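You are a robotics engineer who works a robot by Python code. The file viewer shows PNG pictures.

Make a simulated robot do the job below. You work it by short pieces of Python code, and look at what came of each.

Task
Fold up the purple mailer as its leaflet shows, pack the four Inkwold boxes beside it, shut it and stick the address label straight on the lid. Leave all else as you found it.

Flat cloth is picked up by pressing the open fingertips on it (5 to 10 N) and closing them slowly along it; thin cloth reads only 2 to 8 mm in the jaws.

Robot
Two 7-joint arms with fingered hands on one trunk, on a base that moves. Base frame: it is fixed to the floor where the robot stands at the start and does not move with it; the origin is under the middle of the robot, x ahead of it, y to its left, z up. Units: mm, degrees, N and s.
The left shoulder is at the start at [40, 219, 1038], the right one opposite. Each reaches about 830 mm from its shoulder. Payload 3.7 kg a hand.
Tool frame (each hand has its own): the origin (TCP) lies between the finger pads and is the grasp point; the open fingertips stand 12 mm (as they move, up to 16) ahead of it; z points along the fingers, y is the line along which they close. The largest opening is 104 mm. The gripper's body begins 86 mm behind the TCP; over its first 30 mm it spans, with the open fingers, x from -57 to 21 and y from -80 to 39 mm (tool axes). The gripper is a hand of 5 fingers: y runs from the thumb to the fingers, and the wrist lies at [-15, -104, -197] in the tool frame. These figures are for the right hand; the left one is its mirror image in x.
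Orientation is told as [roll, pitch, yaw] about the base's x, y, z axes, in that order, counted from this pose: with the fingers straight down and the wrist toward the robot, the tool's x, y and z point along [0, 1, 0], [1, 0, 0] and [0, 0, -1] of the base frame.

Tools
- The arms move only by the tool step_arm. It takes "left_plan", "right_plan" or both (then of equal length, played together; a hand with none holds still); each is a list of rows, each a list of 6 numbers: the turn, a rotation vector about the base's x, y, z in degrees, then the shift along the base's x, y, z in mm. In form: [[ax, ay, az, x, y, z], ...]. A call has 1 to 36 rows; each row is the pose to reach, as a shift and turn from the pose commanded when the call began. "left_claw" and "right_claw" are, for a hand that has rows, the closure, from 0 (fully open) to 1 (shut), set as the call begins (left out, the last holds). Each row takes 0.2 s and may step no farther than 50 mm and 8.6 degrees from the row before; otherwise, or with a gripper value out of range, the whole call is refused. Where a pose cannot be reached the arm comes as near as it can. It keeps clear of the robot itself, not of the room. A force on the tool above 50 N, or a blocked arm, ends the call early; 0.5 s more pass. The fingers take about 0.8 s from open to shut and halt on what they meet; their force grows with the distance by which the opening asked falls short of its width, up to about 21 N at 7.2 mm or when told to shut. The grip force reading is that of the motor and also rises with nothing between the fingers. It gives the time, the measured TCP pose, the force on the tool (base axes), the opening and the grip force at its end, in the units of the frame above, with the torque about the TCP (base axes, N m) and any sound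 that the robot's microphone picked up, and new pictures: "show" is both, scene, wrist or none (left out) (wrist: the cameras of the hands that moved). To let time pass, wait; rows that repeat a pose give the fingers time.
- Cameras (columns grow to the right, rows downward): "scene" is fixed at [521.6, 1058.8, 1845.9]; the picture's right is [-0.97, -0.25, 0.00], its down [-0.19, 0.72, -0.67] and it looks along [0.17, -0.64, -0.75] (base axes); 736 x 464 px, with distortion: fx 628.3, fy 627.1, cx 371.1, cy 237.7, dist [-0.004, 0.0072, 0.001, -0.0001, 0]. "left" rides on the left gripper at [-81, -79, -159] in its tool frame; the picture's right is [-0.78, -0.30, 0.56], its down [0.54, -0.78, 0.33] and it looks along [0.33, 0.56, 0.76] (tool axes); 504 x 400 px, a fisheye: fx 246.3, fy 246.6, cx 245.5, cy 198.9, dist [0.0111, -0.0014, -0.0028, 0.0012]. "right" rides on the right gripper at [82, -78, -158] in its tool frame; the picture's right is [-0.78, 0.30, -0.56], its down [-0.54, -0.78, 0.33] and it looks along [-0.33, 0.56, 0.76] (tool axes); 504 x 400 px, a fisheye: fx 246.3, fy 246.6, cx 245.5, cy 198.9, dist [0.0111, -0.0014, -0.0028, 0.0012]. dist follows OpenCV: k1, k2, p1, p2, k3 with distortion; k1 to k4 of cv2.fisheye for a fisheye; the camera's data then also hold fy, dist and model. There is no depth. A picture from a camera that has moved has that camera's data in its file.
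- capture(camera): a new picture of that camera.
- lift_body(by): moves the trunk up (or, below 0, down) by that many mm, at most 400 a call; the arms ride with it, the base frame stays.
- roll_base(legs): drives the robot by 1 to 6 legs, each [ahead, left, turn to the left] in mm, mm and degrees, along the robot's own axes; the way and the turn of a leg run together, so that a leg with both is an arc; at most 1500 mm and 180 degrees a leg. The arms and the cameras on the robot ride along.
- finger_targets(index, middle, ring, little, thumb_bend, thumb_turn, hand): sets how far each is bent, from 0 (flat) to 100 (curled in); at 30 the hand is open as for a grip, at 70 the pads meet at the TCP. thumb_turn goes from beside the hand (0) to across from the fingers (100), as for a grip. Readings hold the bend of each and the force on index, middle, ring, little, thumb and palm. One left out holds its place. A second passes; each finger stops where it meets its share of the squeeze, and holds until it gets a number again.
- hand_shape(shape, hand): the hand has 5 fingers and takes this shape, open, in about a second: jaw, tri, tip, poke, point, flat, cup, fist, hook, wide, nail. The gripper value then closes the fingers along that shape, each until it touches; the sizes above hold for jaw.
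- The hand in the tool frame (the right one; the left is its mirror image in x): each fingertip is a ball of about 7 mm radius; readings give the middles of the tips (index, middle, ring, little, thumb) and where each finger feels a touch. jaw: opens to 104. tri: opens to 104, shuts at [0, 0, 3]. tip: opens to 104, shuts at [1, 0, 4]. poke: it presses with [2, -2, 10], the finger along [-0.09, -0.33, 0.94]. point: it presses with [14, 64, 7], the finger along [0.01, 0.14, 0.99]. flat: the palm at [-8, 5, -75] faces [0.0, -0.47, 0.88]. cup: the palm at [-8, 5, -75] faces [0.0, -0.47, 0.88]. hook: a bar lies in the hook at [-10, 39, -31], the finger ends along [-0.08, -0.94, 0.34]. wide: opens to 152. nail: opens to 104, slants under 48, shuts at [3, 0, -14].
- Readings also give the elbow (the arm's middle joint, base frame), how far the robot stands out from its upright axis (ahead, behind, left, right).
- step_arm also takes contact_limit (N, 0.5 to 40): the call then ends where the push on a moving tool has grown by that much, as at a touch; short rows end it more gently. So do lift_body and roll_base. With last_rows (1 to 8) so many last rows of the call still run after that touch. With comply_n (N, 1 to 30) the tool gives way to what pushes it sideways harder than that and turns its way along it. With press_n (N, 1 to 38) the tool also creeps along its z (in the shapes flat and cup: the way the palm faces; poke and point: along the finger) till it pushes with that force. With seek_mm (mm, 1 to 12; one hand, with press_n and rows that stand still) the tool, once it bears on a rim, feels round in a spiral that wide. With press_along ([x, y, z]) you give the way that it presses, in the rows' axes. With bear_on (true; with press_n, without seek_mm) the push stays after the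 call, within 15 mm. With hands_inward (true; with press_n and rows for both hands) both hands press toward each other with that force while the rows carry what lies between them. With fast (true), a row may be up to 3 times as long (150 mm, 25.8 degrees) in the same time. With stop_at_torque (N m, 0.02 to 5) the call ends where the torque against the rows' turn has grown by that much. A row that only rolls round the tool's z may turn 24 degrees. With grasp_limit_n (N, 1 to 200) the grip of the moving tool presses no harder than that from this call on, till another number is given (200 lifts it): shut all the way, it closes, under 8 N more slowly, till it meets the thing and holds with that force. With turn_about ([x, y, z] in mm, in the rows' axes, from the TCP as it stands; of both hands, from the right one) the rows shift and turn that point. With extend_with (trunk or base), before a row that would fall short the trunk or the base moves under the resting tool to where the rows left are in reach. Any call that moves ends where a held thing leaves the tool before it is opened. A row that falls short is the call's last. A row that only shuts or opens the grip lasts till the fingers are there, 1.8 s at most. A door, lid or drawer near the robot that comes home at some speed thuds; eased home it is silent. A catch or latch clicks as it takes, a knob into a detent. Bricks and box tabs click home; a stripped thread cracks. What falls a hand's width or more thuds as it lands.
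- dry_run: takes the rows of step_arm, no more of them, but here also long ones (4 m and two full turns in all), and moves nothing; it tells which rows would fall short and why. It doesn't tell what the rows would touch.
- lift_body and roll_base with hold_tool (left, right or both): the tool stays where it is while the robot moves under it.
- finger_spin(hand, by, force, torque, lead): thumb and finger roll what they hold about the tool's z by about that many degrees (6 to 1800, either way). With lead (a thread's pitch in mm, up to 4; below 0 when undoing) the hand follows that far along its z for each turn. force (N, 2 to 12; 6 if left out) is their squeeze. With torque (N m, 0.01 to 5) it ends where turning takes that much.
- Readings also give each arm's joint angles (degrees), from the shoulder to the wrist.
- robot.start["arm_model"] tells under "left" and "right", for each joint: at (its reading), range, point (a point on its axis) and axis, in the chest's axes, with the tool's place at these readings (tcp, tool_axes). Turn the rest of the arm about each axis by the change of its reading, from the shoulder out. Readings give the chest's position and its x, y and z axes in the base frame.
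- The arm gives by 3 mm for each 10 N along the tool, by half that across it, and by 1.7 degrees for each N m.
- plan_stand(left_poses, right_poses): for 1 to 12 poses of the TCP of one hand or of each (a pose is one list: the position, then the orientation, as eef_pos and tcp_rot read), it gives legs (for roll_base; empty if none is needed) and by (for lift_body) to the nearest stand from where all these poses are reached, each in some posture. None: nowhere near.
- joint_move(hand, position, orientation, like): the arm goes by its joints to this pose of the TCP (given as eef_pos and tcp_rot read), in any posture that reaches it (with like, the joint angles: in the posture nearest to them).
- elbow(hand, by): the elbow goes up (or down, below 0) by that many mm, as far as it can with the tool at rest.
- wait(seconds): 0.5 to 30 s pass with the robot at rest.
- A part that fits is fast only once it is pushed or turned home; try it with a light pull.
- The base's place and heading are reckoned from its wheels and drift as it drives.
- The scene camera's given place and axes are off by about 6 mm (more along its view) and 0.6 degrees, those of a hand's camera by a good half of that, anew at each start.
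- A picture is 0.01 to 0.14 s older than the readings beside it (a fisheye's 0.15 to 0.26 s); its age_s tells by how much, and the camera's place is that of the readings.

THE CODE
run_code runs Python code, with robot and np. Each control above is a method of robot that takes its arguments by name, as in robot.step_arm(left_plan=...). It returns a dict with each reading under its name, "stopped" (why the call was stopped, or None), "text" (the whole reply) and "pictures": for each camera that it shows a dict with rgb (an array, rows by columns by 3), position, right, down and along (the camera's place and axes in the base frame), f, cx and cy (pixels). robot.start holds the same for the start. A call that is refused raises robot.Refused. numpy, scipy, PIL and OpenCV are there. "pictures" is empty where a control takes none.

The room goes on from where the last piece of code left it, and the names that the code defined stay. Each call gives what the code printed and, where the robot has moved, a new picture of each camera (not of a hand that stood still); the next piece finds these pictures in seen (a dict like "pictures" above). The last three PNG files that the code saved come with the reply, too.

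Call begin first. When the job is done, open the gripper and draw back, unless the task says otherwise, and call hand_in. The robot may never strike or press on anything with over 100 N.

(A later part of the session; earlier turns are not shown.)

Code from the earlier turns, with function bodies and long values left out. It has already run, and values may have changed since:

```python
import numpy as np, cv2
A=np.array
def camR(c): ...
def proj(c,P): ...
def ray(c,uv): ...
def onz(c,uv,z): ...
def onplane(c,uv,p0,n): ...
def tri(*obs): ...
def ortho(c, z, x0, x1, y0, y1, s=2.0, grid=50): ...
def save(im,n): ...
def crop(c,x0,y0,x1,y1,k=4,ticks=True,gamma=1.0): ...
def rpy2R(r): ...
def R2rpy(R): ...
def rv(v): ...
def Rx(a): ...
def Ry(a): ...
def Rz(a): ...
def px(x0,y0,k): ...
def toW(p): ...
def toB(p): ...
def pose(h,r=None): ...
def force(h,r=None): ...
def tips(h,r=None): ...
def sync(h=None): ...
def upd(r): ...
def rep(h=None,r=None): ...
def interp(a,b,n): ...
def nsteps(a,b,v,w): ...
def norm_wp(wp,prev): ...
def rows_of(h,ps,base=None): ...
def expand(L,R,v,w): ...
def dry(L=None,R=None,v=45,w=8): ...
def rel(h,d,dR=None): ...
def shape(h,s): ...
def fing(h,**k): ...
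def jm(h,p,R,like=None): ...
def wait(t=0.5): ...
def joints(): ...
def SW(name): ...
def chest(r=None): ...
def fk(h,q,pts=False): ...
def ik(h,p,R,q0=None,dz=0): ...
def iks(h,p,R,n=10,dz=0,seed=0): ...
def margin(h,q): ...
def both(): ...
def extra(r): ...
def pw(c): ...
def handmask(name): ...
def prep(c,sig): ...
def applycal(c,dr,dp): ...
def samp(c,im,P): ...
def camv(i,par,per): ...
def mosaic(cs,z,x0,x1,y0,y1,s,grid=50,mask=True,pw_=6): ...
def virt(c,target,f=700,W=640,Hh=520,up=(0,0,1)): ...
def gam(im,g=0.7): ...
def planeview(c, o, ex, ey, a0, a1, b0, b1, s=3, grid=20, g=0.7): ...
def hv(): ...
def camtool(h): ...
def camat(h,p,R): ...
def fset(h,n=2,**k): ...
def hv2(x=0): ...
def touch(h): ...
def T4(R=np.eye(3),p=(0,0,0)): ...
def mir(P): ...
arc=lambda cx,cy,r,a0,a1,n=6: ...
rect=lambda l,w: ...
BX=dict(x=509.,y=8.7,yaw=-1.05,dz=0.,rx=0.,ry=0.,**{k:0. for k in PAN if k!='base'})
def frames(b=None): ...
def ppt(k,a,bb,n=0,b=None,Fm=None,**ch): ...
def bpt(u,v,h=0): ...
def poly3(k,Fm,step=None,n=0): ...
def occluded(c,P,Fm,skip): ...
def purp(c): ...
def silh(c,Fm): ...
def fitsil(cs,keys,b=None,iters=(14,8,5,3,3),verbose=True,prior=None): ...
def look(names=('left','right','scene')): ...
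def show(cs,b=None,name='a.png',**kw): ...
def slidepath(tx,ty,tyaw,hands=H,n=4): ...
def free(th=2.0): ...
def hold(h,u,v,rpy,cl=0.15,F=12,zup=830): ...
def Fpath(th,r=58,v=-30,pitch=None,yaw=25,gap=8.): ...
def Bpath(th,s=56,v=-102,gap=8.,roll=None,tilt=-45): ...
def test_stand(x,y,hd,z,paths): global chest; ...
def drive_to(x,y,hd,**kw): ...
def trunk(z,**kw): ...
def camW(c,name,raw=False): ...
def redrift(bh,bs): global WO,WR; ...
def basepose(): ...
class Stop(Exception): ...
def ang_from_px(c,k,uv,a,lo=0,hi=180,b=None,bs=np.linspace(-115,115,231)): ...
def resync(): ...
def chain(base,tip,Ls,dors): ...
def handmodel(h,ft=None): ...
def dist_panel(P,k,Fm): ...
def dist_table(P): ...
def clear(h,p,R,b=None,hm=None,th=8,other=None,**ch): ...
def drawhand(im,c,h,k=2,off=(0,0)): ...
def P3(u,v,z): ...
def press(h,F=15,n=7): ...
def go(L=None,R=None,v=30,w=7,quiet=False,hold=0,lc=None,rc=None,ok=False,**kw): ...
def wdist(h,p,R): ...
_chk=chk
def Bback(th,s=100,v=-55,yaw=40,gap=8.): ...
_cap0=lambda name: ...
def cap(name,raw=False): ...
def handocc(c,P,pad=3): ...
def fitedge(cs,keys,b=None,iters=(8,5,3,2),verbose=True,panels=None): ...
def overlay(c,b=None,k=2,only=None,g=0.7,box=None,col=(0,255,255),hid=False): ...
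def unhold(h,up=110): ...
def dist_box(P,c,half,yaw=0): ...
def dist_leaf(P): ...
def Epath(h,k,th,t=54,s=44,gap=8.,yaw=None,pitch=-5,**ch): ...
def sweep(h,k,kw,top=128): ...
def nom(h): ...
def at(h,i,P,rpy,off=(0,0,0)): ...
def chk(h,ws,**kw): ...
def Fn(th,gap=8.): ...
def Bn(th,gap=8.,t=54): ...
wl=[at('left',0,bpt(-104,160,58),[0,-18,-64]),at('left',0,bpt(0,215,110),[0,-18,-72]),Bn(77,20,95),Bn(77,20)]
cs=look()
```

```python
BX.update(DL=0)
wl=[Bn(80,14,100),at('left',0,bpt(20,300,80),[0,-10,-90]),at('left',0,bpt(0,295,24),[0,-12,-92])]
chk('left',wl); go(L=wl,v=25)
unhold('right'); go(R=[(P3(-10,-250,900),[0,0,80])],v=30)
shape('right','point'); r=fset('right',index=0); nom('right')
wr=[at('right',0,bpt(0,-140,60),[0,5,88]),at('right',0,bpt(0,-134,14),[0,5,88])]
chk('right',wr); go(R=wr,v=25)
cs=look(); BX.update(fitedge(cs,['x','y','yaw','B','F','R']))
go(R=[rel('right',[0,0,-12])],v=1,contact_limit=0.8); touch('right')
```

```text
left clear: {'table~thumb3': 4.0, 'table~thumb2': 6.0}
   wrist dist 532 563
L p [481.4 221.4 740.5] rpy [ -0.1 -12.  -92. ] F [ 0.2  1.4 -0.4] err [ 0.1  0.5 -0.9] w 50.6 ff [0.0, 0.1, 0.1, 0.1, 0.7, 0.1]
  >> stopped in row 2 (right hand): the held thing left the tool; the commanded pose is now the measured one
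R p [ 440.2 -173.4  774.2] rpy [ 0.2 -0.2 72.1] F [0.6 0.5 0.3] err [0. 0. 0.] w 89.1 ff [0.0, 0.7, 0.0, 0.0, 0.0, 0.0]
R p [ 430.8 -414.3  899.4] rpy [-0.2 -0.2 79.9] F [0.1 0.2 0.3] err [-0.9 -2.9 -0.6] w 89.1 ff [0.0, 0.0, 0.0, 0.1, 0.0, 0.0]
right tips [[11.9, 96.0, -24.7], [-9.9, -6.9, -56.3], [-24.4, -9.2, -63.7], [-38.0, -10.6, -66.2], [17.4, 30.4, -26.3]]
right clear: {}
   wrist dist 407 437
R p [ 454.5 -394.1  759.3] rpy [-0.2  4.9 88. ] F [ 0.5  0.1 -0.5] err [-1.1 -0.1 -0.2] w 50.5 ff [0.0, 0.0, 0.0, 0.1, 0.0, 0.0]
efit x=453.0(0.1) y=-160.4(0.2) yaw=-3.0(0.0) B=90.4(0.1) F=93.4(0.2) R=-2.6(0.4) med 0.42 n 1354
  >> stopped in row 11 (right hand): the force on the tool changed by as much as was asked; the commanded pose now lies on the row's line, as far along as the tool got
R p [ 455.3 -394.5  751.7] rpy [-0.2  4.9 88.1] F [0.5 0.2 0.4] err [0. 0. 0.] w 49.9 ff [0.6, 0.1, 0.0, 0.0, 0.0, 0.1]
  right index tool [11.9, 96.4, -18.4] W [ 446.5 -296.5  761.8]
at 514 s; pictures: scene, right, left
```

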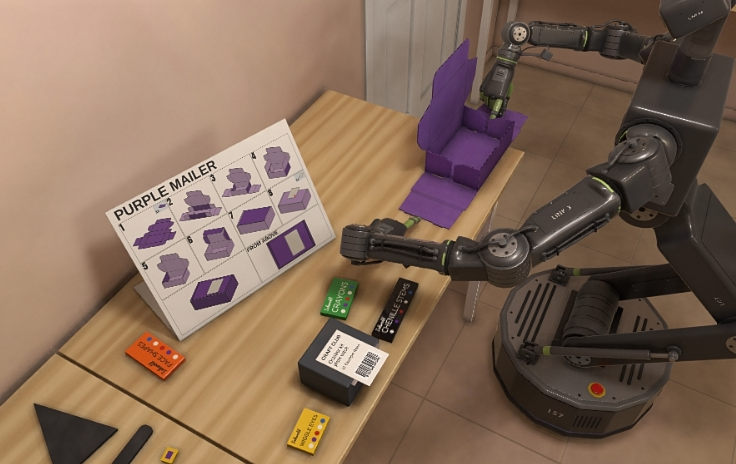

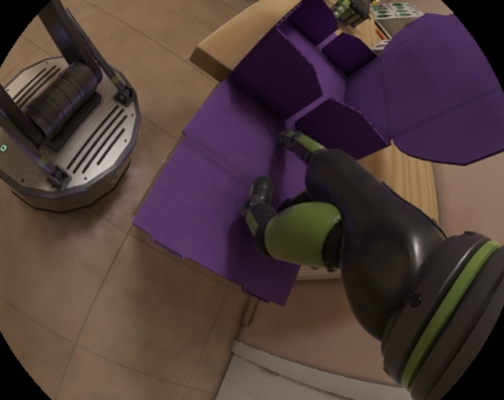

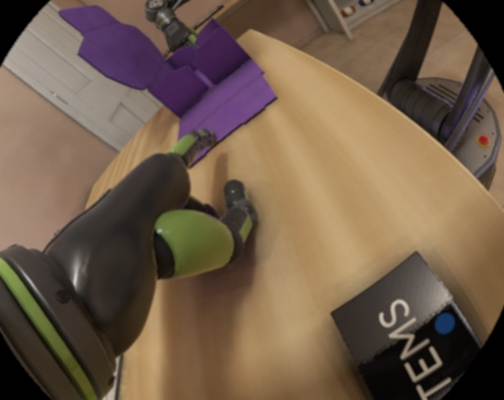

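```python
go(L=[rel('left',[0,0,3])],v=3,quiet=True)
for i in range(2):
    go(R=[rel('right',[0,0,-3.5])],v=1,hold=2); touch('right')
    cs=look(); b=fitsil(cs,['x','y','yaw','rx','dz','R','L'],dict(BX,rx=BX['rx']+2.5,dz=BX['dz']+4),iters=(20,14,8,5,3)); BX.update(b)
    print('left flap tip',ppt('Li',71,0))
show(cs[:1])
```

```text
R p [ 454.4 -393.8  749. ] rpy [-0.3  4.7 88. ] F [-0.9  0.7  3.1] err [-0.9  0.6  0.8] w 49.3 ff [2.0, 0.0, 0.1, 0.0, 0.1, 0.0]
  right index tool [10.2, 96.1, -16.6] W [ 447.5 -296.4  757.6]
fit x=451.2(0.1) y=-164.4(0.3) yaw=-1.3(0.0) rx=4.4(0.1) dz=7.0(0.3) R=-5.4(0.3) L=-1.2(0.4) med 0.54 n 814
left flap tip [457.4 102.  785.9]
R p [ 455.9 -393.8  744.8] rpy [-0.3  4.7 88. ] F [ 0.1 -0.2  2. ] err [0.7 0.7 0.1] w 52.7 ff [2.2, 0.1, 0.0, 0.0, 0.0, 0.0]
  right index tool [11.5, 100.3, -21.2] W [ 447.8 -291.7  757.6]
fit x=460.2(0.2) y=-158.6(0.3) yaw=-6.0(0.1) rx=2.0(0.2) dz=3.9(0.3) R=-12.6(0.5) L=12.5(0.4) med 0.86 n 797
left flap tip [487.7 102.  807.6]
at 519 s; pictures: scene, right, a.png
```

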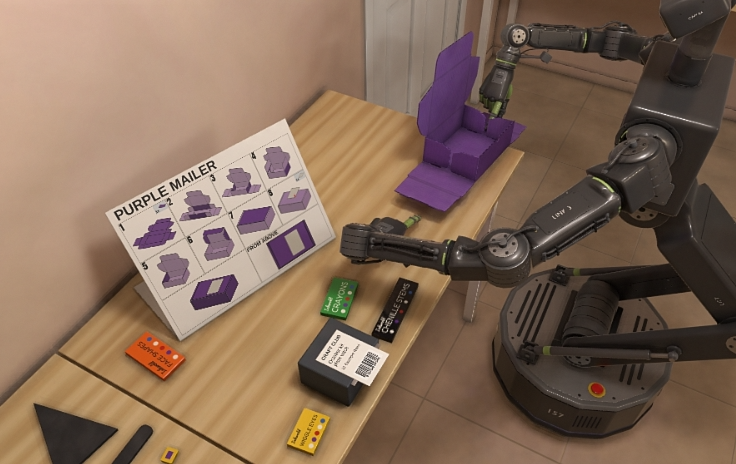

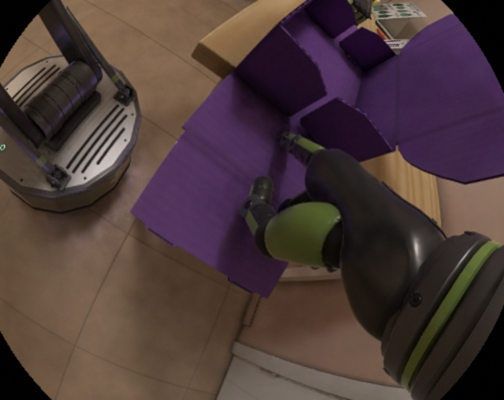

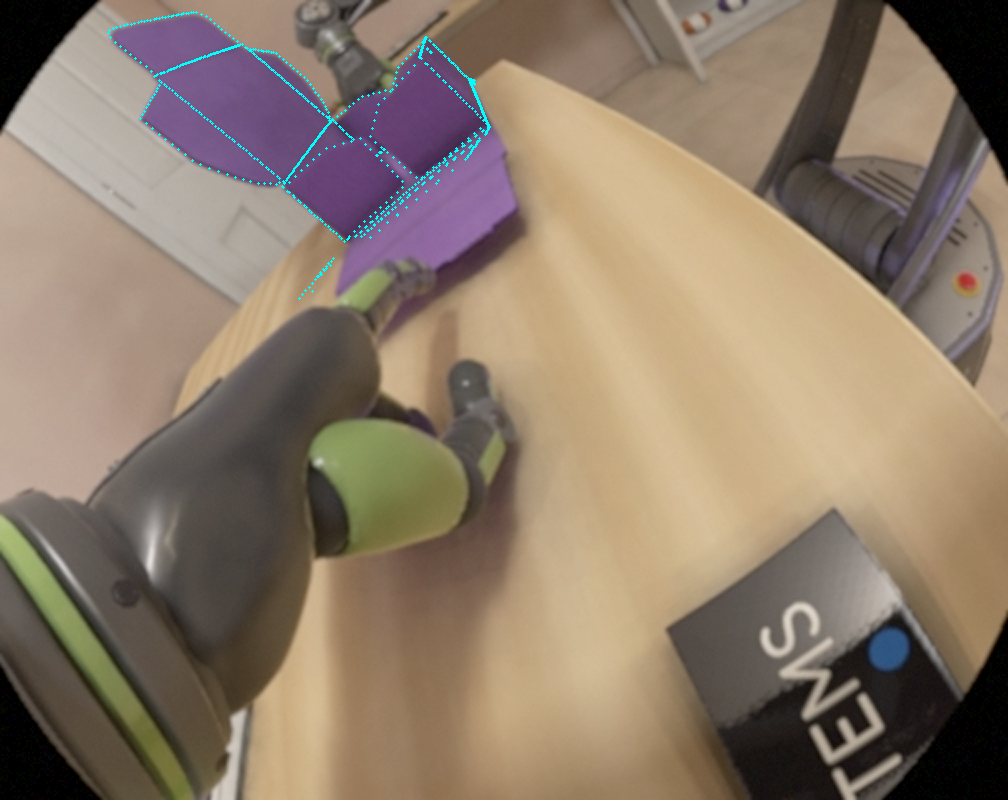

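```python
for rx in (3,5,7):
    b0=dict(BX,x=453,y=-161,yaw=-2.7,rx=rx,dz=93*np.sin(np.radians(rx)),R=-8,L=-1,ry=0)
    b=fitsil(cs,['x','y','yaw','rx','dz','R'],b0,iters=(14,8,5,3),verbose=False)
    b=fitedge(cs,['x','y','yaw','rx','dz','R','L','B','ry'],b,iters=(6,4,2)); print(ppt('Li',71,0,b=b))
BX.update(b); show([cs[0],cs[2]]); print(tips('left')[0])
```

```text
efit x=458.6(0.1) y=-157.9(0.2) yaw=-5.4(0.0) rx=2.0(0.1) dz=4.5(0.2) R=-13.0(0.4) L=-1.2(0.2) B=90.9(0.1) ry=1.3(0.1) med 0.44 n 1187
[483.8 107.8 772.6]
efit x=458.6(0.1) y=-157.7(0.2) yaw=-5.4(0.0) rx=2.1(0.1) dz=4.3(0.2) R=-12.7(0.4) L=-1.2(0.2) B=90.8(0.1) ry=1.2(0.1) med 0.44 n 1185
[483.9 108.  772.7]
efit x=457.3(0.1) y=-157.9(0.2) yaw=-5.1(0.1) rx=6.8(0.1) dz=13.8(0.2) R=-7.7(0.4) L=2.4(0.2) B=89.2(0.1) ry=0.3(0.1) med 0.43 n 1221
[481.1 105.3 813.4]
[466.  133.  788.2]
at 519 s; pictures: a.png, b.png
```

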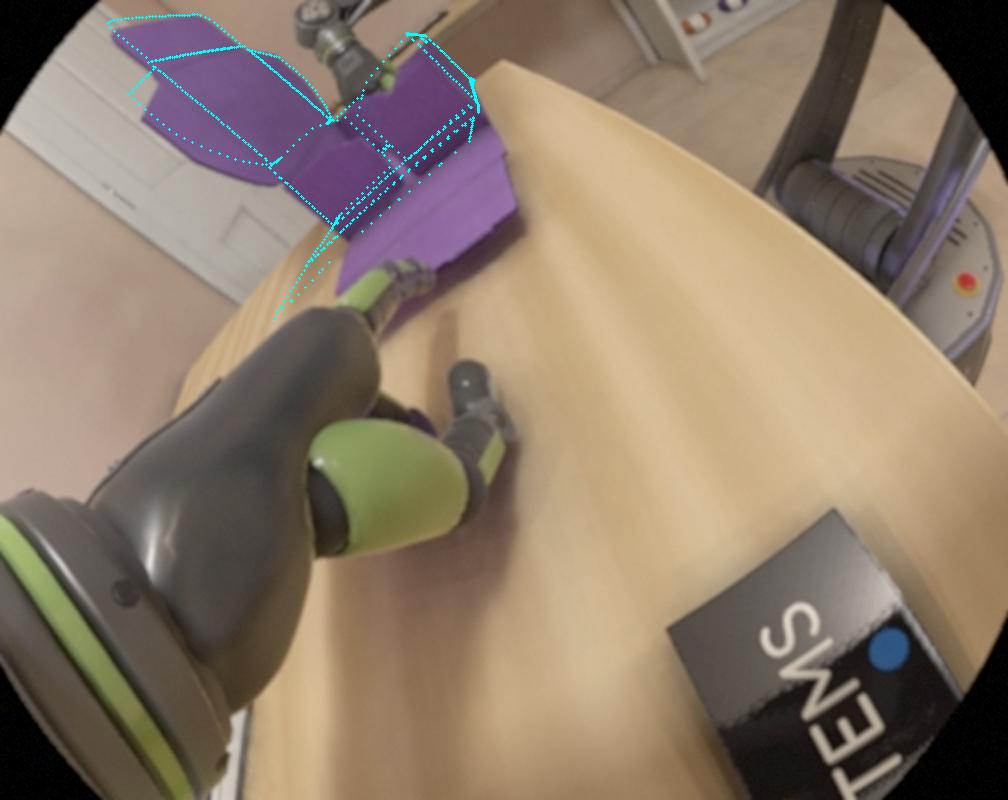

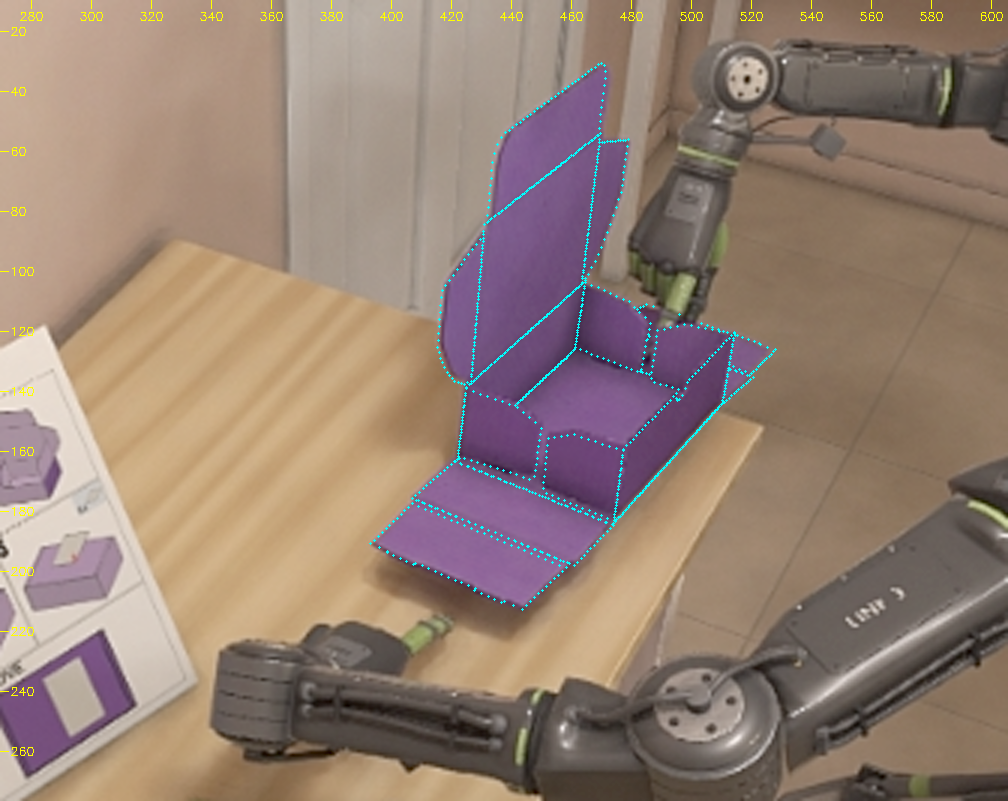

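```python
cs=look(); rep()
for c in cs: 
    b=fitedge([c],['x','y','yaw','rx','dz','L'],BX,iters=(10,6,4,2)); print(c['name'],ppt('Li',71,0,b=b))
show([cs[0],cs[2]])
```

```text
L p [480.5 221.9 744.4] rpy [ -0.2 -12.  -92. ] F [0.3 0.3 0. ] err [-0.7  1.   0. ] w 50.8 ff [0.0, 0.0, 0.1, 0.0, 0.0, 0.0]
R p [ 455.9 -393.8  744.8] rpy [-0.3  4.7 88. ] F [ 0.1 -0.2  2. ] err [0.7 0.7 0.1] w 52.7 ff [2.2, 0.1, 0.0, 0.0, 0.0, 0.0]
efit x=460.3(0.3) y=-137.6(1.3) yaw=-7.0(0.1) rx=3.7(0.1) dz=9.2(0.4) L=9.8(0.3) med 0.41 n 376
left [492.6 122.9 813.9]
efit x=459.8(0.2) y=-155.1(0.2) yaw=-6.7(0.1) rx=-0.2(0.1) dz=-0.5(0.2) L=14.7(0.5) med 0.42 n 352
right [490.4 105.3 798.9]
efit x=461.1(0.7) y=-166.4(2.2) yaw=-5.5(0.1) rx=3.6(0.2) dz=-3.6(1.8) L=4.5(0.9) med 0.26 n 490
scene [486.5  97.6 786.4]
at 520 s; pictures: a.png, b.png
```

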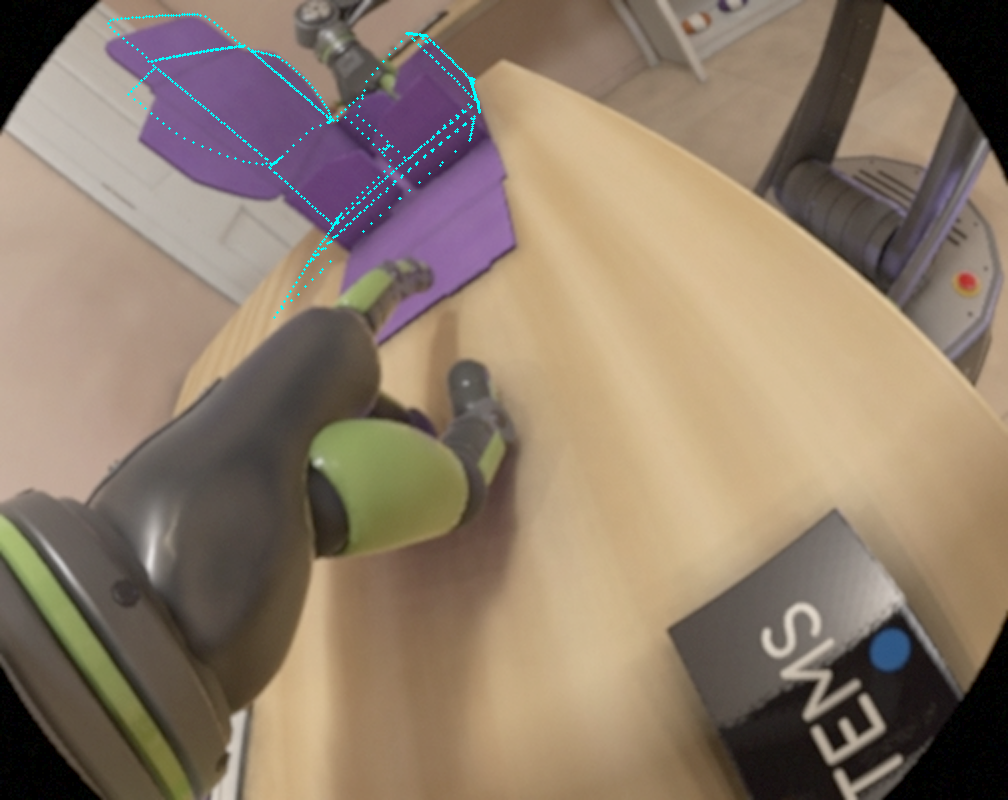

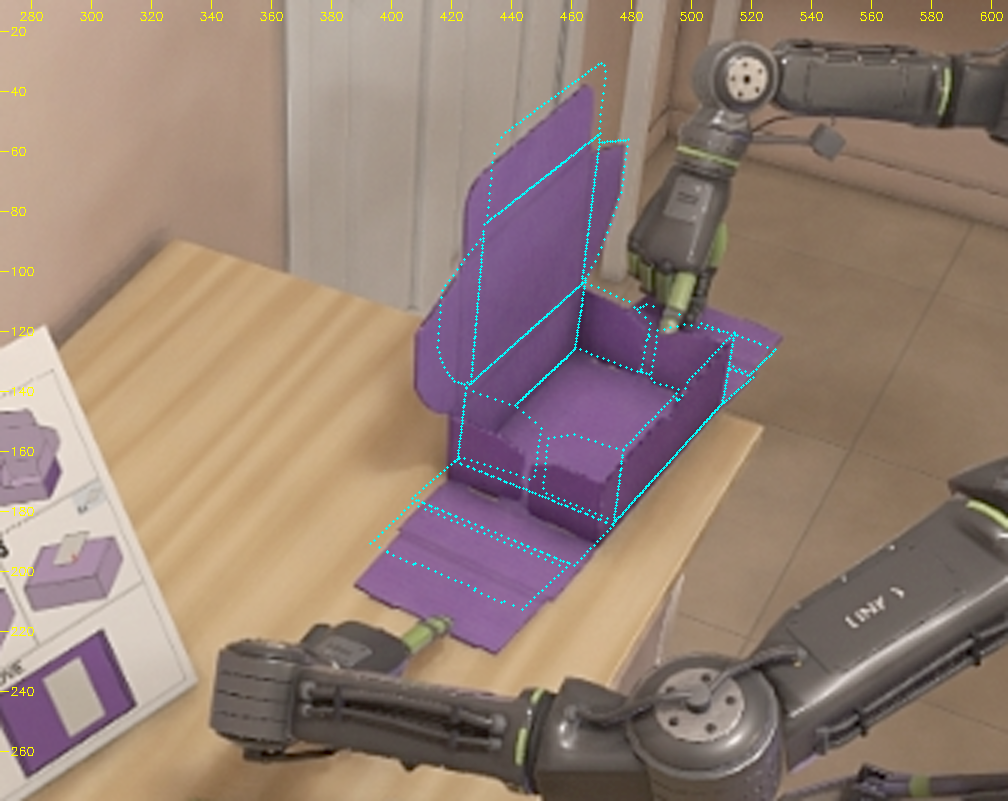

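```python
wait(.5); rep()
go(R=[rel('right',[0,-5,15]),rel('right',[0,-20,110])],v=15); free()
cs=look(); BX.update(x=460,y=-155,yaw=-6.7,rx=0,dz=0,ry=0,L=0,R=-8,B=90.5)
BX.update(fitedge(cs,['x','y','yaw','R','B','F','FL','BL','FR','BR','lid'],iters=(10,6,4,2))); show([cs[1],cs[2]])
```

```text
L p [480.6 221.9 744.3] rpy [ -0.2 -12.  -92. ] F [-0.3 -0.6 -0.4] err [-0.6  1.  -0.1] w 50.8 ff [0.0, 0.0, 0.0, 0.1, 0.1, 0.0]
R p [ 456.1 -394.   744.6] rpy [-0.3  4.7 88. ] F [-1.   0.3  1.6] err [ 0.8  0.5 -0.1] w 49.5 ff [1.6, 0.0, 0.0, 0.0, 0.0, 0.0]
R p [ 456.8 -413.6  855. ] rpy [-0.4  4.8 88. ] F [-0.6  0.7  0.5] err [1.6 0.9 0.3] w 50.3 ff [0.0, 0.1, 0.0, 0.0, 0.0, 0.0]
efit x=453.5(0.3) y=-157.5(0.4) yaw=-3.5(0.1) R=-5.0(0.6) B=91.0(0.4) F=91.1(0.4) FL=72.6(1.2) BL=80.6(1.8) FR=94.5(0.9) BR=97.5(1.0) lid=-4.9(0.6) med 0.39 n 856
at 523 s; pictures: scene, right, a.png, b.png
```

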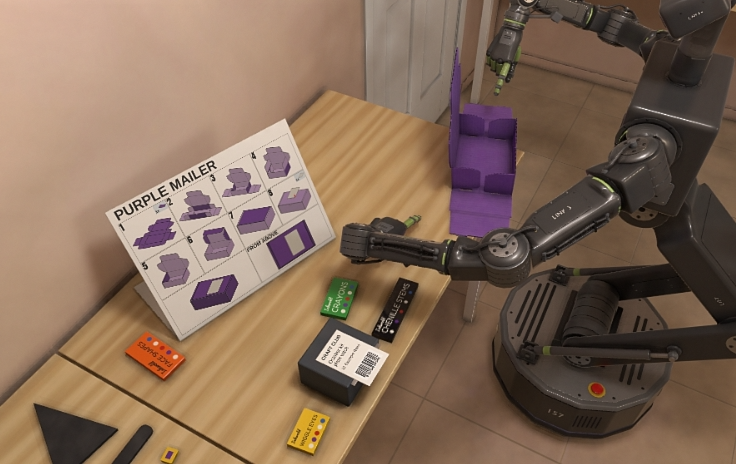

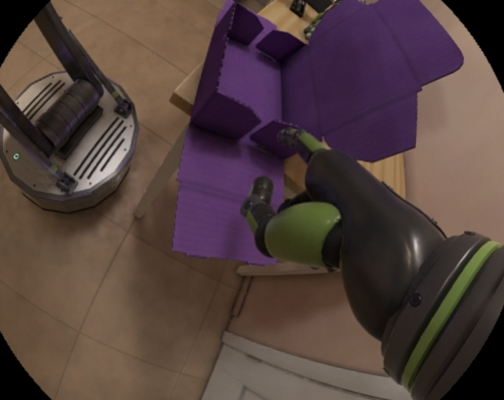

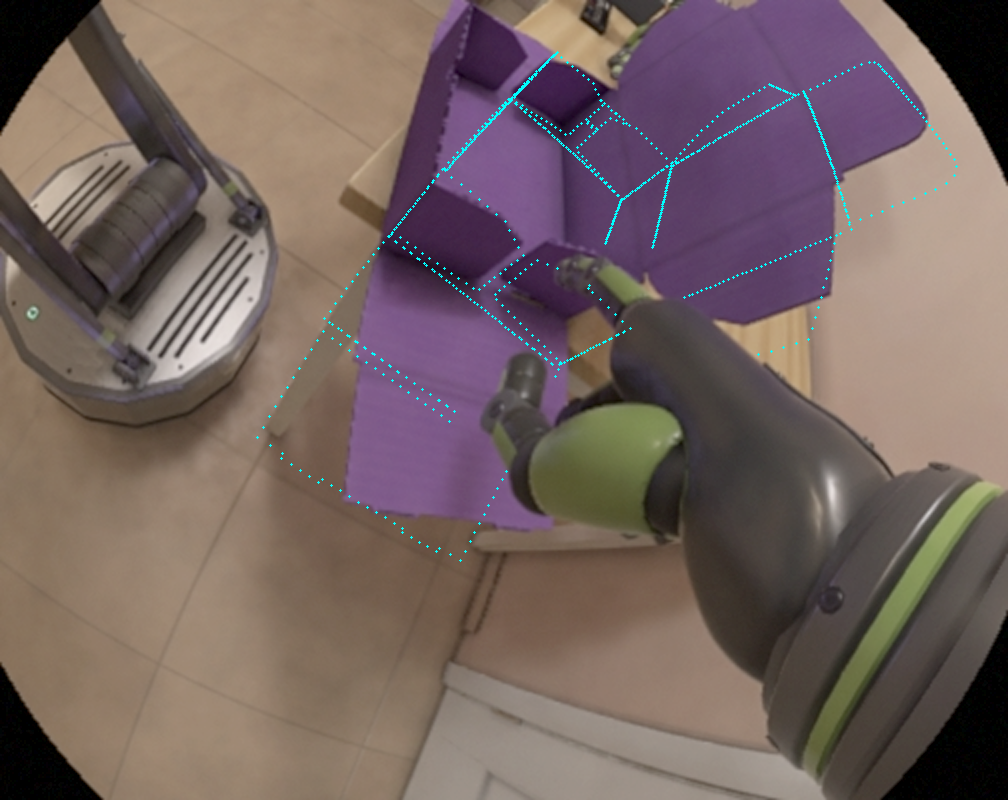

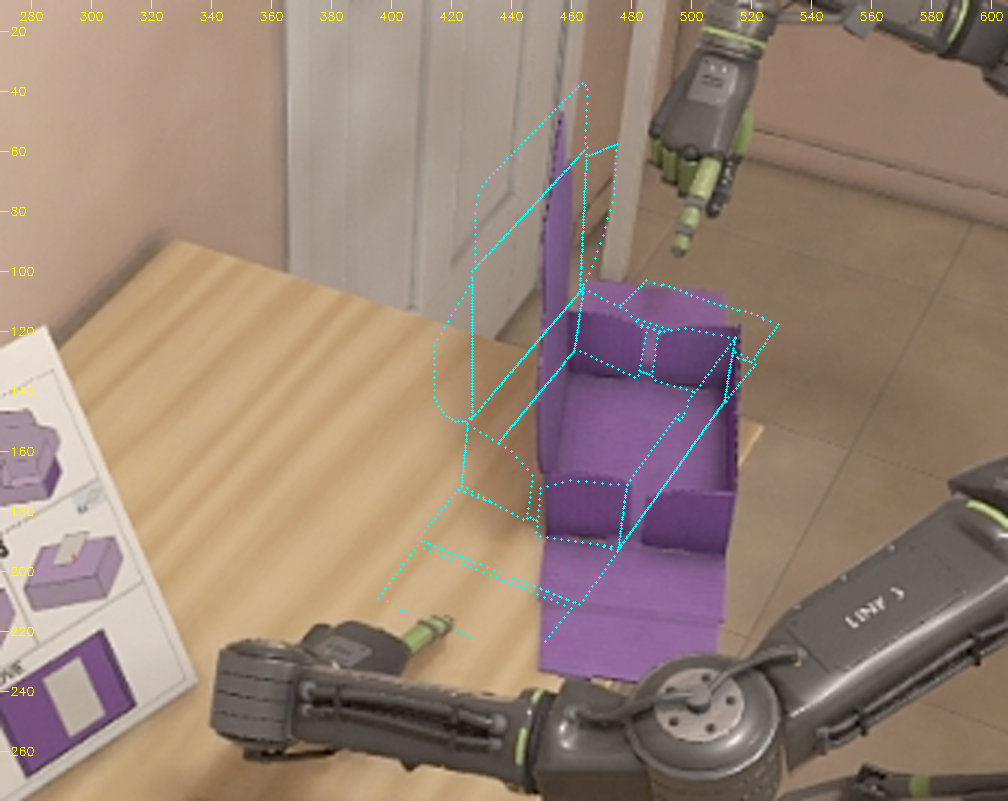

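```python
BX.update(FL=95,BL=96,FR=94,BR=94,lid=-1,B=90,F=92)
pts=[onz(cs[2],(270+u/3,10+v/3),762) for u,v in [(542,667),(716,683),(545,536),(726,552)]]; print(pts)
d=pts[2]-pts[3]; yaw=np.degrees(np.arctan2(d[1],d[0])); c0=(pts[2]+pts[3])/2-Rz(yaw)@[0,116,0]; print(yaw,c0)
BX.update(x=c0[0],y=c0[1],yaw=yaw)
wait(1); cs=look()
BX.update(fitsil(cs,['x','y','yaw','R','B'],iters=(20,14,8,5,3)))
BX.update(fitedge(cs,['x','y','yaw','R','B','F','FL','BL','FR','BR','lid'],iters=(10,6,4,2))); show([cs[1],cs[2]])
print([bpt(u,v) for u,v in[(-75,116),(-75,-116),(75,-116),(75,116)]],ppt('Li',71,69),ppt('Li',71,-69))
```

```text
[array([388. , 115.4, 762. ]), array([260.7,  68.1, 762. ]), array([444.9, -25.4, 762. ]), array([303.2, -77.5, 762. ])]
20.162779519466408 [ 414.  -160.3  762. ]
fit x=408.0(0.2) y=-154.2(0.3) yaw=17.8(0.1) R=-1.5(0.3) B=84.3(0.1) med 0.59 n 1004
efit x=407.6(0.2) y=-152.8(0.2) yaw=17.8(0.0) R=-1.3(0.3) B=84.6(0.2) F=92.4(0.2) FL=99.0(1.0) BL=96.2(0.8) FR=91.3(0.6) BR=93.8(0.7) lid=-1.5(0.3) med 0.47 n 1550
[array([300.7, -65.4, 761.7]), array([ 371.7, -286.2,  761.7]), array([ 514.5, -240.3,  761.7]), array([443.5, -19.5, 761.7])] [260.2  80.2 761.7] [391.5 122.5 761.7]
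at 524 s; pictures: scene, a.png, b.png
```

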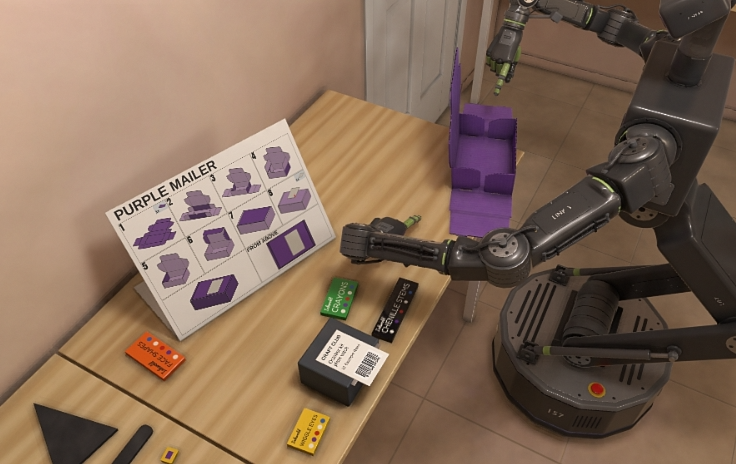

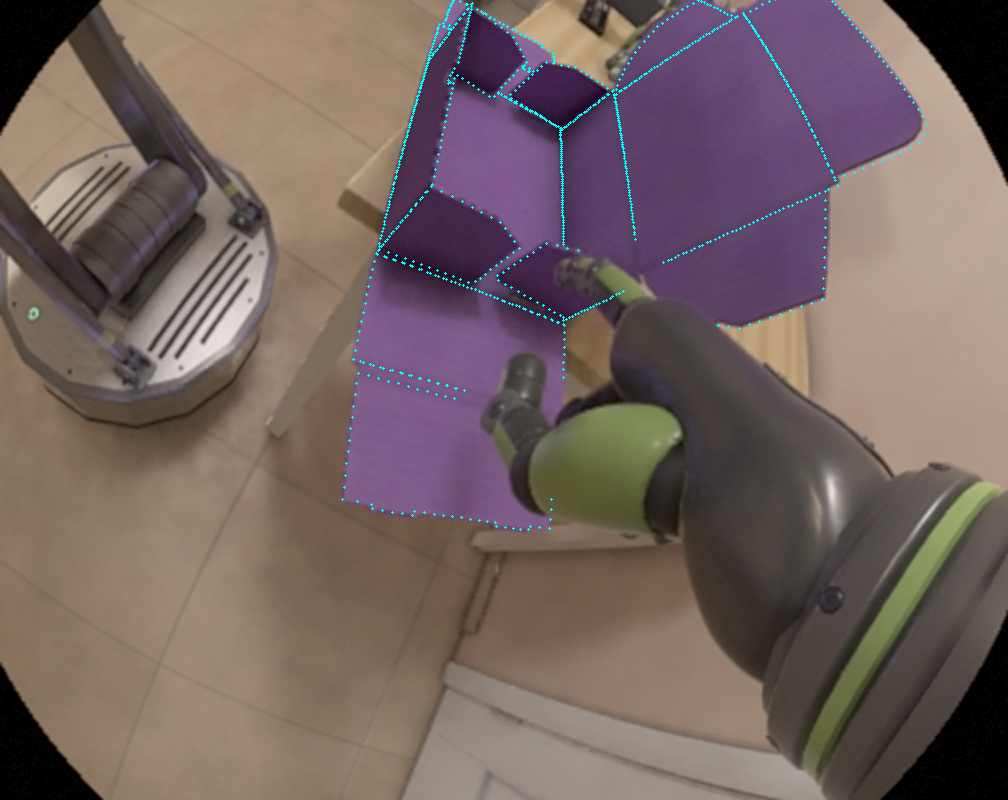

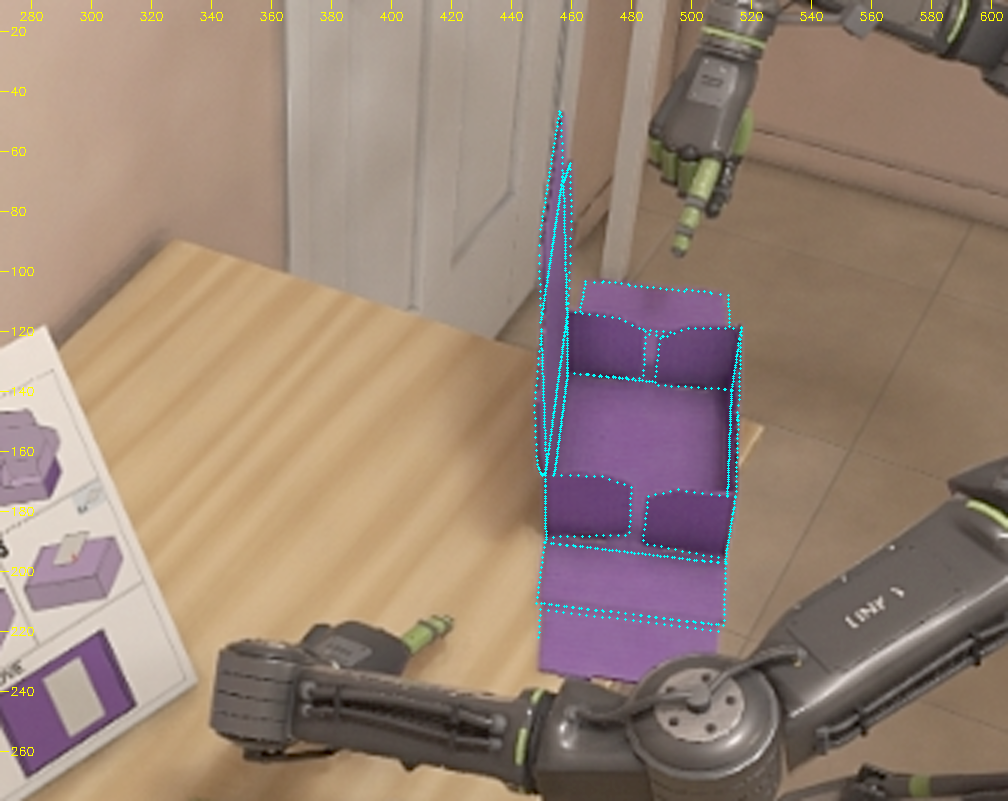

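```python
def RB(rpy): return Rz(BX['yaw'])@rpy2R(rpy)
shape('right','jaw')
ws=[(P3(-10,-10,890),RB([0,0,70])),(P3(-10,-10,779),None)]
chk('right',ws); go(R=ws,v=25,rc=0.15); press('right',15)
def Spath(h,th,r=52,u=-50,gap=8.,yaw=62,pitch=None,**ch):
    k='L' if h=='left' else 'R'; ch[k]=th
    P=ppt(k,r,-u if k=='L' else u,-gap,**ch)
    if pitch is None: pitch=np.interp(th,[0,30,90],[-45,-42,-25])
    return at(h,0,P,RB([0,pitch,-yaw if h=='left' else yaw]))
print(ppt('L',52,50),bpt(-50,168))
a=Spath('left',0,r=110,u=-110,gap=25)
wl=[rel('left',[0,0,50]),at('left',0,[240,130,830],RB([0,-30,-62])),a,Spath('left',0,gap=22)]
chk('left',wl,other=True)
for t in (0,20,45,70,90): w_=Spath('left',t); print(t,clear('left',*w_,L=t,other=True),round(wdist('left',*w_)))
dry(L=wl+[Spath('left',t) for t in (0,20,45,70,90)])
```

```text
right clear: {'base~middle3': 4.0, 'base~thumb3': 6.0}
   wrist dist 376 424
R p [ 402.5 -164.6  778.7] rpy [ 0.   0.1 87.6] F [ 0.2 -0.7 -1.1] err [ 1.4  0.8 -0.3] w 86.7 ff [0.1, 0.0, 0.0, 0.1, 0.0, 0.0]
R p [ 402.5 -162.4  772.9] rpy [-0.6 -0.9 87.9] F [-1.6 -3.  14.4] err [0. 0. 0.] w 86.0 ff [0.0, 12.3, 0.1, 0.1, 2.2, 0.0]
  right middle tool [-8.0, 51.8, 12.1] W [ 412.5 -110.7  761.7]
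  right thumb tool [3.1, -57.4, 10.2] W [ 397.4 -219.5  761.8]
[308.5  -8.2 761.7] [308.5  -8.2 761.7]
left clear: {'Li~index2': -1.0, 'Li~index1': -1.0, 'Lb~index2': 1.0, 'L~index2': 3.0, 'L~index3': 4.0, 'Lb~index1': 4.0, 'Lb~index3': 5.0, 'Li~index3': 5.0}
   wrist dist 322 558
0 L~index3:-7 L~index2:-7 Lb~index2:-6 Lb~index3:-1 Lb~index1:2 Li~index1:-7 Li~index2:-4 Li~palm:2 358
20 L~index3:-5 L~index2:-5 Lb~index2:-4 Lb~index3:-2 Lb~index1:5 Li~index2:-4 Li~index1:-3 Li~index3:5 333
45 L~index3:-1 L~index2:0 Lb~index3:1 Lb~index2:1 Li~index2:4 Li~index3:6 291
70 L~index3:-1 L~index2:5 Lb~index3:6 Lb~index2:6 247
90 FL~index3:5 L~index3:-1 218
left hand would fall short: row 11, 12, 13, 14, 15, 16, 17, 18, 19, 20 (row 11: joint 2, 3 at its end (1 is at the shoulder); short by 12.0 mm and 1.0 degrees; the last pose is in reach with the trunk moved by 50.0 mm; with extend_with the robot looks for a place from which the rows are in reach)
left fingertips at the last pose, as now bent (base frame): [[495.0, -117.0, 813.0], [456.0, -16.0, 799.0], [466.0, -3.0, 802.0], [475.0, 5.0, 806.0], [458.0, -71.0, 787.0]]
at 531 s; pictures: scene, right
```

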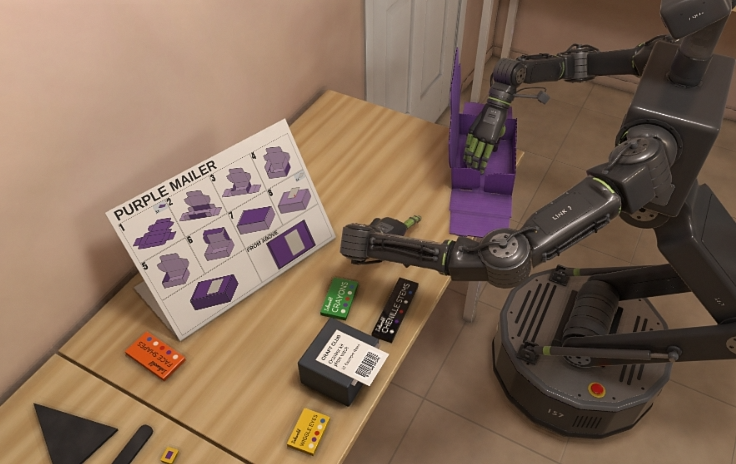

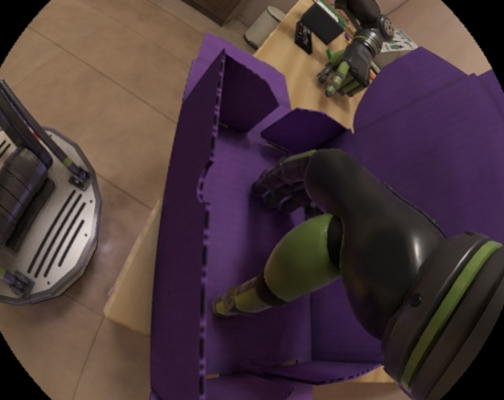

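```python
FL=A([[44,25,16],[49,29,18],[46,27,17],[34,21,16.]])
unhold('right',130)
go(R=[(P3(-20,-120,920),RB([0,0,70]))],L=[rel('left',[0,0,60]),([330,150,900],RB([0,-15,-70]))],v=30); free()
drive_to(-55,-292,17.8,hold_tool='both'); rep(); joints()
def resync():
    cs=look(); bs=fitedge(cs[2:],['x','y','yaw']); bh=fitedge(cs[:2],['x','y','yaw'],iters=(12,8,5,3,2)); redrift(bh,bs); BX.update(bs); return cs
cs=resync()
```

```text
L p [330.9 149.7 899.9] rpy [  0.1 -15.2 -52.2] F [ 0.2 -1.1  0. ] err [ 0.9 -0.3 -0.1] w 50.8 ff [0.0, 0.0, 0.0, 0.0, 0.0, 0.0]
R p [ 424.  -276.6  918. ] rpy [-0.1  0.  87.6] F [ 0.3 -0.1 -0.1] err [-1.3 -3.4 -2. ] w 89.2 ff [0.0, 0.0, 0.0, 0.0, 0.0, 0.0]
base [ -53.3 -296.8   17.3]
L p [335.2 146.9 899.3] rpy [ -0.2 -15.2 -52.7] F [ 0.2  0.  -0.4] err [0. 0. 0.] w 50.8 ff [0.0, 0.0, 0.0, 0.0, 0.0, 0.1]
R p [ 426.1 -280.   918.4] rpy [-0.1 -0.1 87.7] F [-0.3  0.   0. ] err [0. 0. 0.] w 89.2 ff [0.1, 0.0, 0.0, 0.0, 0.0, 0.1]
left [68.7, 66.0, -58.1, 83.1, 123.7, -72.0, -59.2] elbow [ -31.6  237.7 1010.5]
right [66.3, 42.4, -45.1, 105.3, 89.1, -85.3, -15.1] elbow [ 329.5 -614.2  968.6]
chest [ -49.6 -293.3 1053.2]
efit x=407.9(0.2) y=-153.7(0.5) yaw=17.7(0.1) med 0.38 n 503
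efit x=409.9(0.1) y=-156.8(0.1) yaw=17.8(0.0) med 0.48 n 1147
drift [-2.1  3.1  0. ] -0.11
at 542 s; pictures: scene, right, left
```

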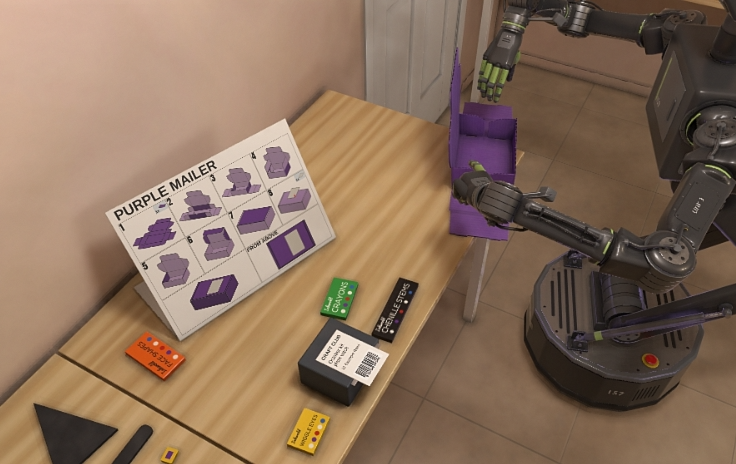

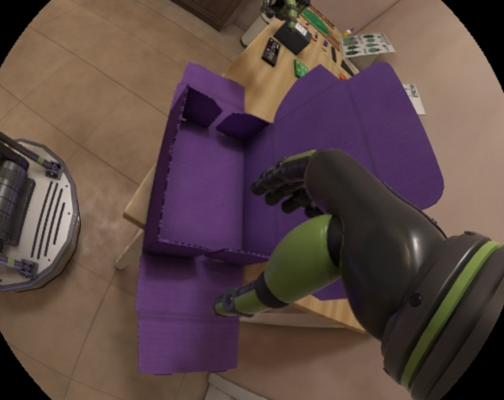

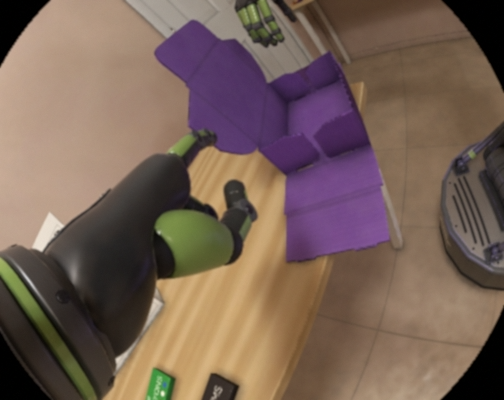

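```python
ws=[(P3(-10,-10,890),RB([0,0,70])),(P3(-10,-10,779),None)]
chk('right',ws); go(R=ws,v=25,rc=0.15); press('right',15)
def Spath(h,th,r=52,u=-50,gap=8.,yaw=62,pitch=None,**ch):
    k='L' if h=='left' else 'R'; ch[k]=th
    P=ppt(k,r,-u if k=='L' else u,-gap,**ch)
    if pitch is None: pitch=np.interp(th,[0,30,90],[-46,-42,-25])
    return at(h,0,P,RB([0,pitch,-yaw if h=='left' else yaw]))
a=Spath('left',0,r=110,u=-110,gap=28)
wl=[at('left',0,[235,60,850],RB([0,-30,-62])),a,Spath('left',0,gap=25)]
chk('left',wl,other=True)
for t in (0,20,45,70,90): w_=Spath('left',t); print(t,clear('left',*w_,L=t,other=True),round(wdist('left',*w_)))
dry(L=wl+[Spath('left',t) for t in (0,20,45,70,90)])
```

```text
right clear: {'base~middle3': 5.0, 'base~index3': 6.0, 'base~thumb3': 6.0}
   wrist dist 404 428
R p [ 402.9 -166.   777.4] rpy [-0.1  0.  87.6] F [ 1.1  0.1 -0.1] err [ 1.5  0.3 -1.6] w 89.2 ff [0.1, 0.0, 0.1, 0.0, 0.0, 0.0]
R p [ 401.6 -165.1  773.8] rpy [-0.7 -1.  87.6] F [-1.  -1.9 13.6] err [0. 0. 0.] w 85.7 ff [0.0, 10.4, 0.0, 0.1, 3.3, 0.0]
  right middle tool [-8.2, 51.9, 11.5] W [ 412.1 -113.4  763.3]
  right thumb tool [3.7, -58.4, 9.1] W [ 395.6 -223.1  763.6]
left clear: {}
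   wrist dist 394 485
0 L~index3:0 L~index2:0 Lb~index2:1 Lb~index3:3 Lb~index1:5 Li~index2:1 Li~index1:2 Li~palm:4 473
20 L~index3:-0 L~index2:4 Lb~index3:7 Lb~index2:7 452
45 L~index3:-1 420
70 L~index3:-1 386
90 FL~index3:5 L~index3:-1 365
every row is in reach
left fingertips at the last pose, as now bent (base frame): [[496.0, -123.0, 814.0], [456.0, -21.0, 800.0], [466.0, -9.0, 803.0], [476.0, -1.0, 807.0], [458.0, -75.0, 787.0]]
at 547 s; pictures: scene, right
```

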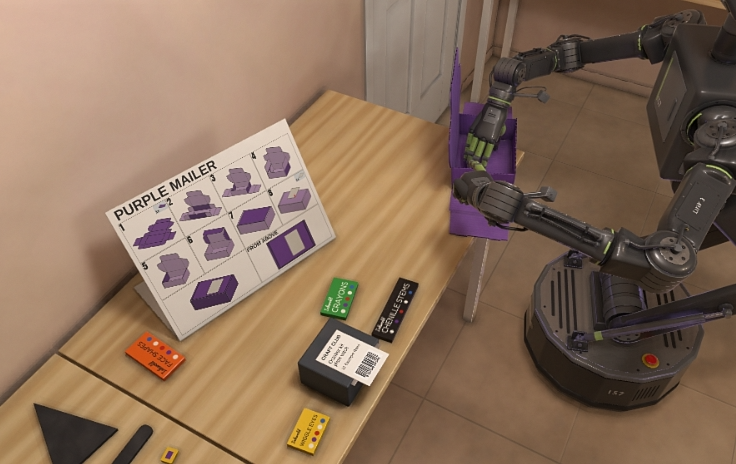

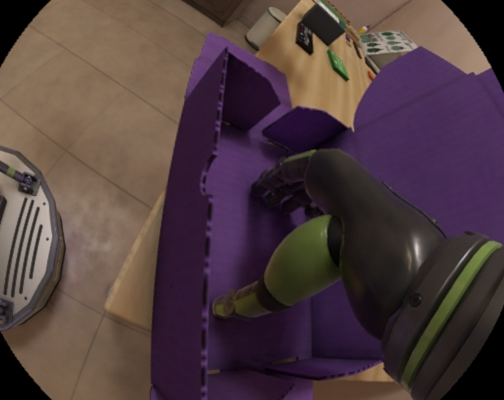

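```python
go(L=wl,v=22)
for t in (0,15,35,55,72,84):
    go(L=[Spath('left',max(t-9,0)),Spath('left',t)],v=5,hold=1); touch('left')
    if np.linalg.norm(force('left'))>8: raise Stop('force')
cs=look(); BX.update(L=83); BX.update(fitedge(cs,['x','y','yaw','L','Lb','B','F'],iters=(10,6,4,2))); show(cs[1:])
```

```text
L p [283.   31.3 650.4] rpy [  0.1 -45.9 -44.3] F [-0.3  0.7  0.7] err [ 1.  -1.9  0.1] w 50.8 ff [0.0, 0.0, 0.0, 0.1, 0.0, 0.0]
L p [280.6  32.  667.4] rpy [  0.1 -45.9 -44.3] F [ 0.6 -0.2  0.3] err [-1.5 -1.2  0.1] w 50.0 ff [0.1, 0.0, 0.1, 0.1, 0.0, 0.1]
left no touch
L p [278.8  34.9 682.4] rpy [  0.2 -43.9 -44.6] F [ 0.4 -0.2 -1.5] err [-1.  -0.6 -0.4] w 49.0 ff [2.0, 0.0, 0.0, 0.0, 0.0, 0.0]
  left index tool [-16.2, 98.6, -28.5] W [303.9 -12.7 771.3]
L p [276.   34.6 702.8] rpy [  0.3 -40.6 -44.4] F [-0.1  0.5 -0.9] err [-1.8  0.5 -0.8] w 49.5 ff [2.5, 0.0, 0.0, 0.0, 0.1, 0.0]
  left index tool [-16.8, 101.9, -21.4] W [309.6 -21.9 785.3]
L p [275.7  31.1 724.6] rpy [ -0.2 -35.1 -43.9] F [-0.1  2.8 -1.4] err [0.1 1.9 0.3] w 49.5 ff [2.6, 0.1, 0.0, 0.0, 0.0, 0.0]
  left index tool [-18.3, 102.1, -20.9] W [314.6 -31.6 800.5]
L p [273.6  22.8 738.6] rpy [ -0.3 -30.2 -43.7] F [-0.7  1.3 -1.7] err [-1.5  1.5 -0.4] w 48.2 ff [2.1, 0.0, 0.1, 0.0, 0.0, 0.0]
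  left index tool [-20.8, 100.6, -20.6] W [314.6 -45.  807.1]
L p [275.   14.9 746.7] rpy [  0.1 -26.7 -44.5] F [-0.9  1.2 -0.3] err [-0.3  0.5 -0.5] w 51.5 ff [1.4, 0.0, 0.0, 0.0, 0.1, 0.0]
  left index tool [-22.7, 104.8, -25.1] W [317.8 -59.1 816.2]
efit x=406.9(0.1) y=-153.5(0.2) yaw=17.3(0.0) L=88.8(0.4) Lb=1.4(0.8) B=84.6(0.1) F=93.2(0.2) med 0.45 n 1108
at 562 s; pictures: scene, left, a.png, b.png
```

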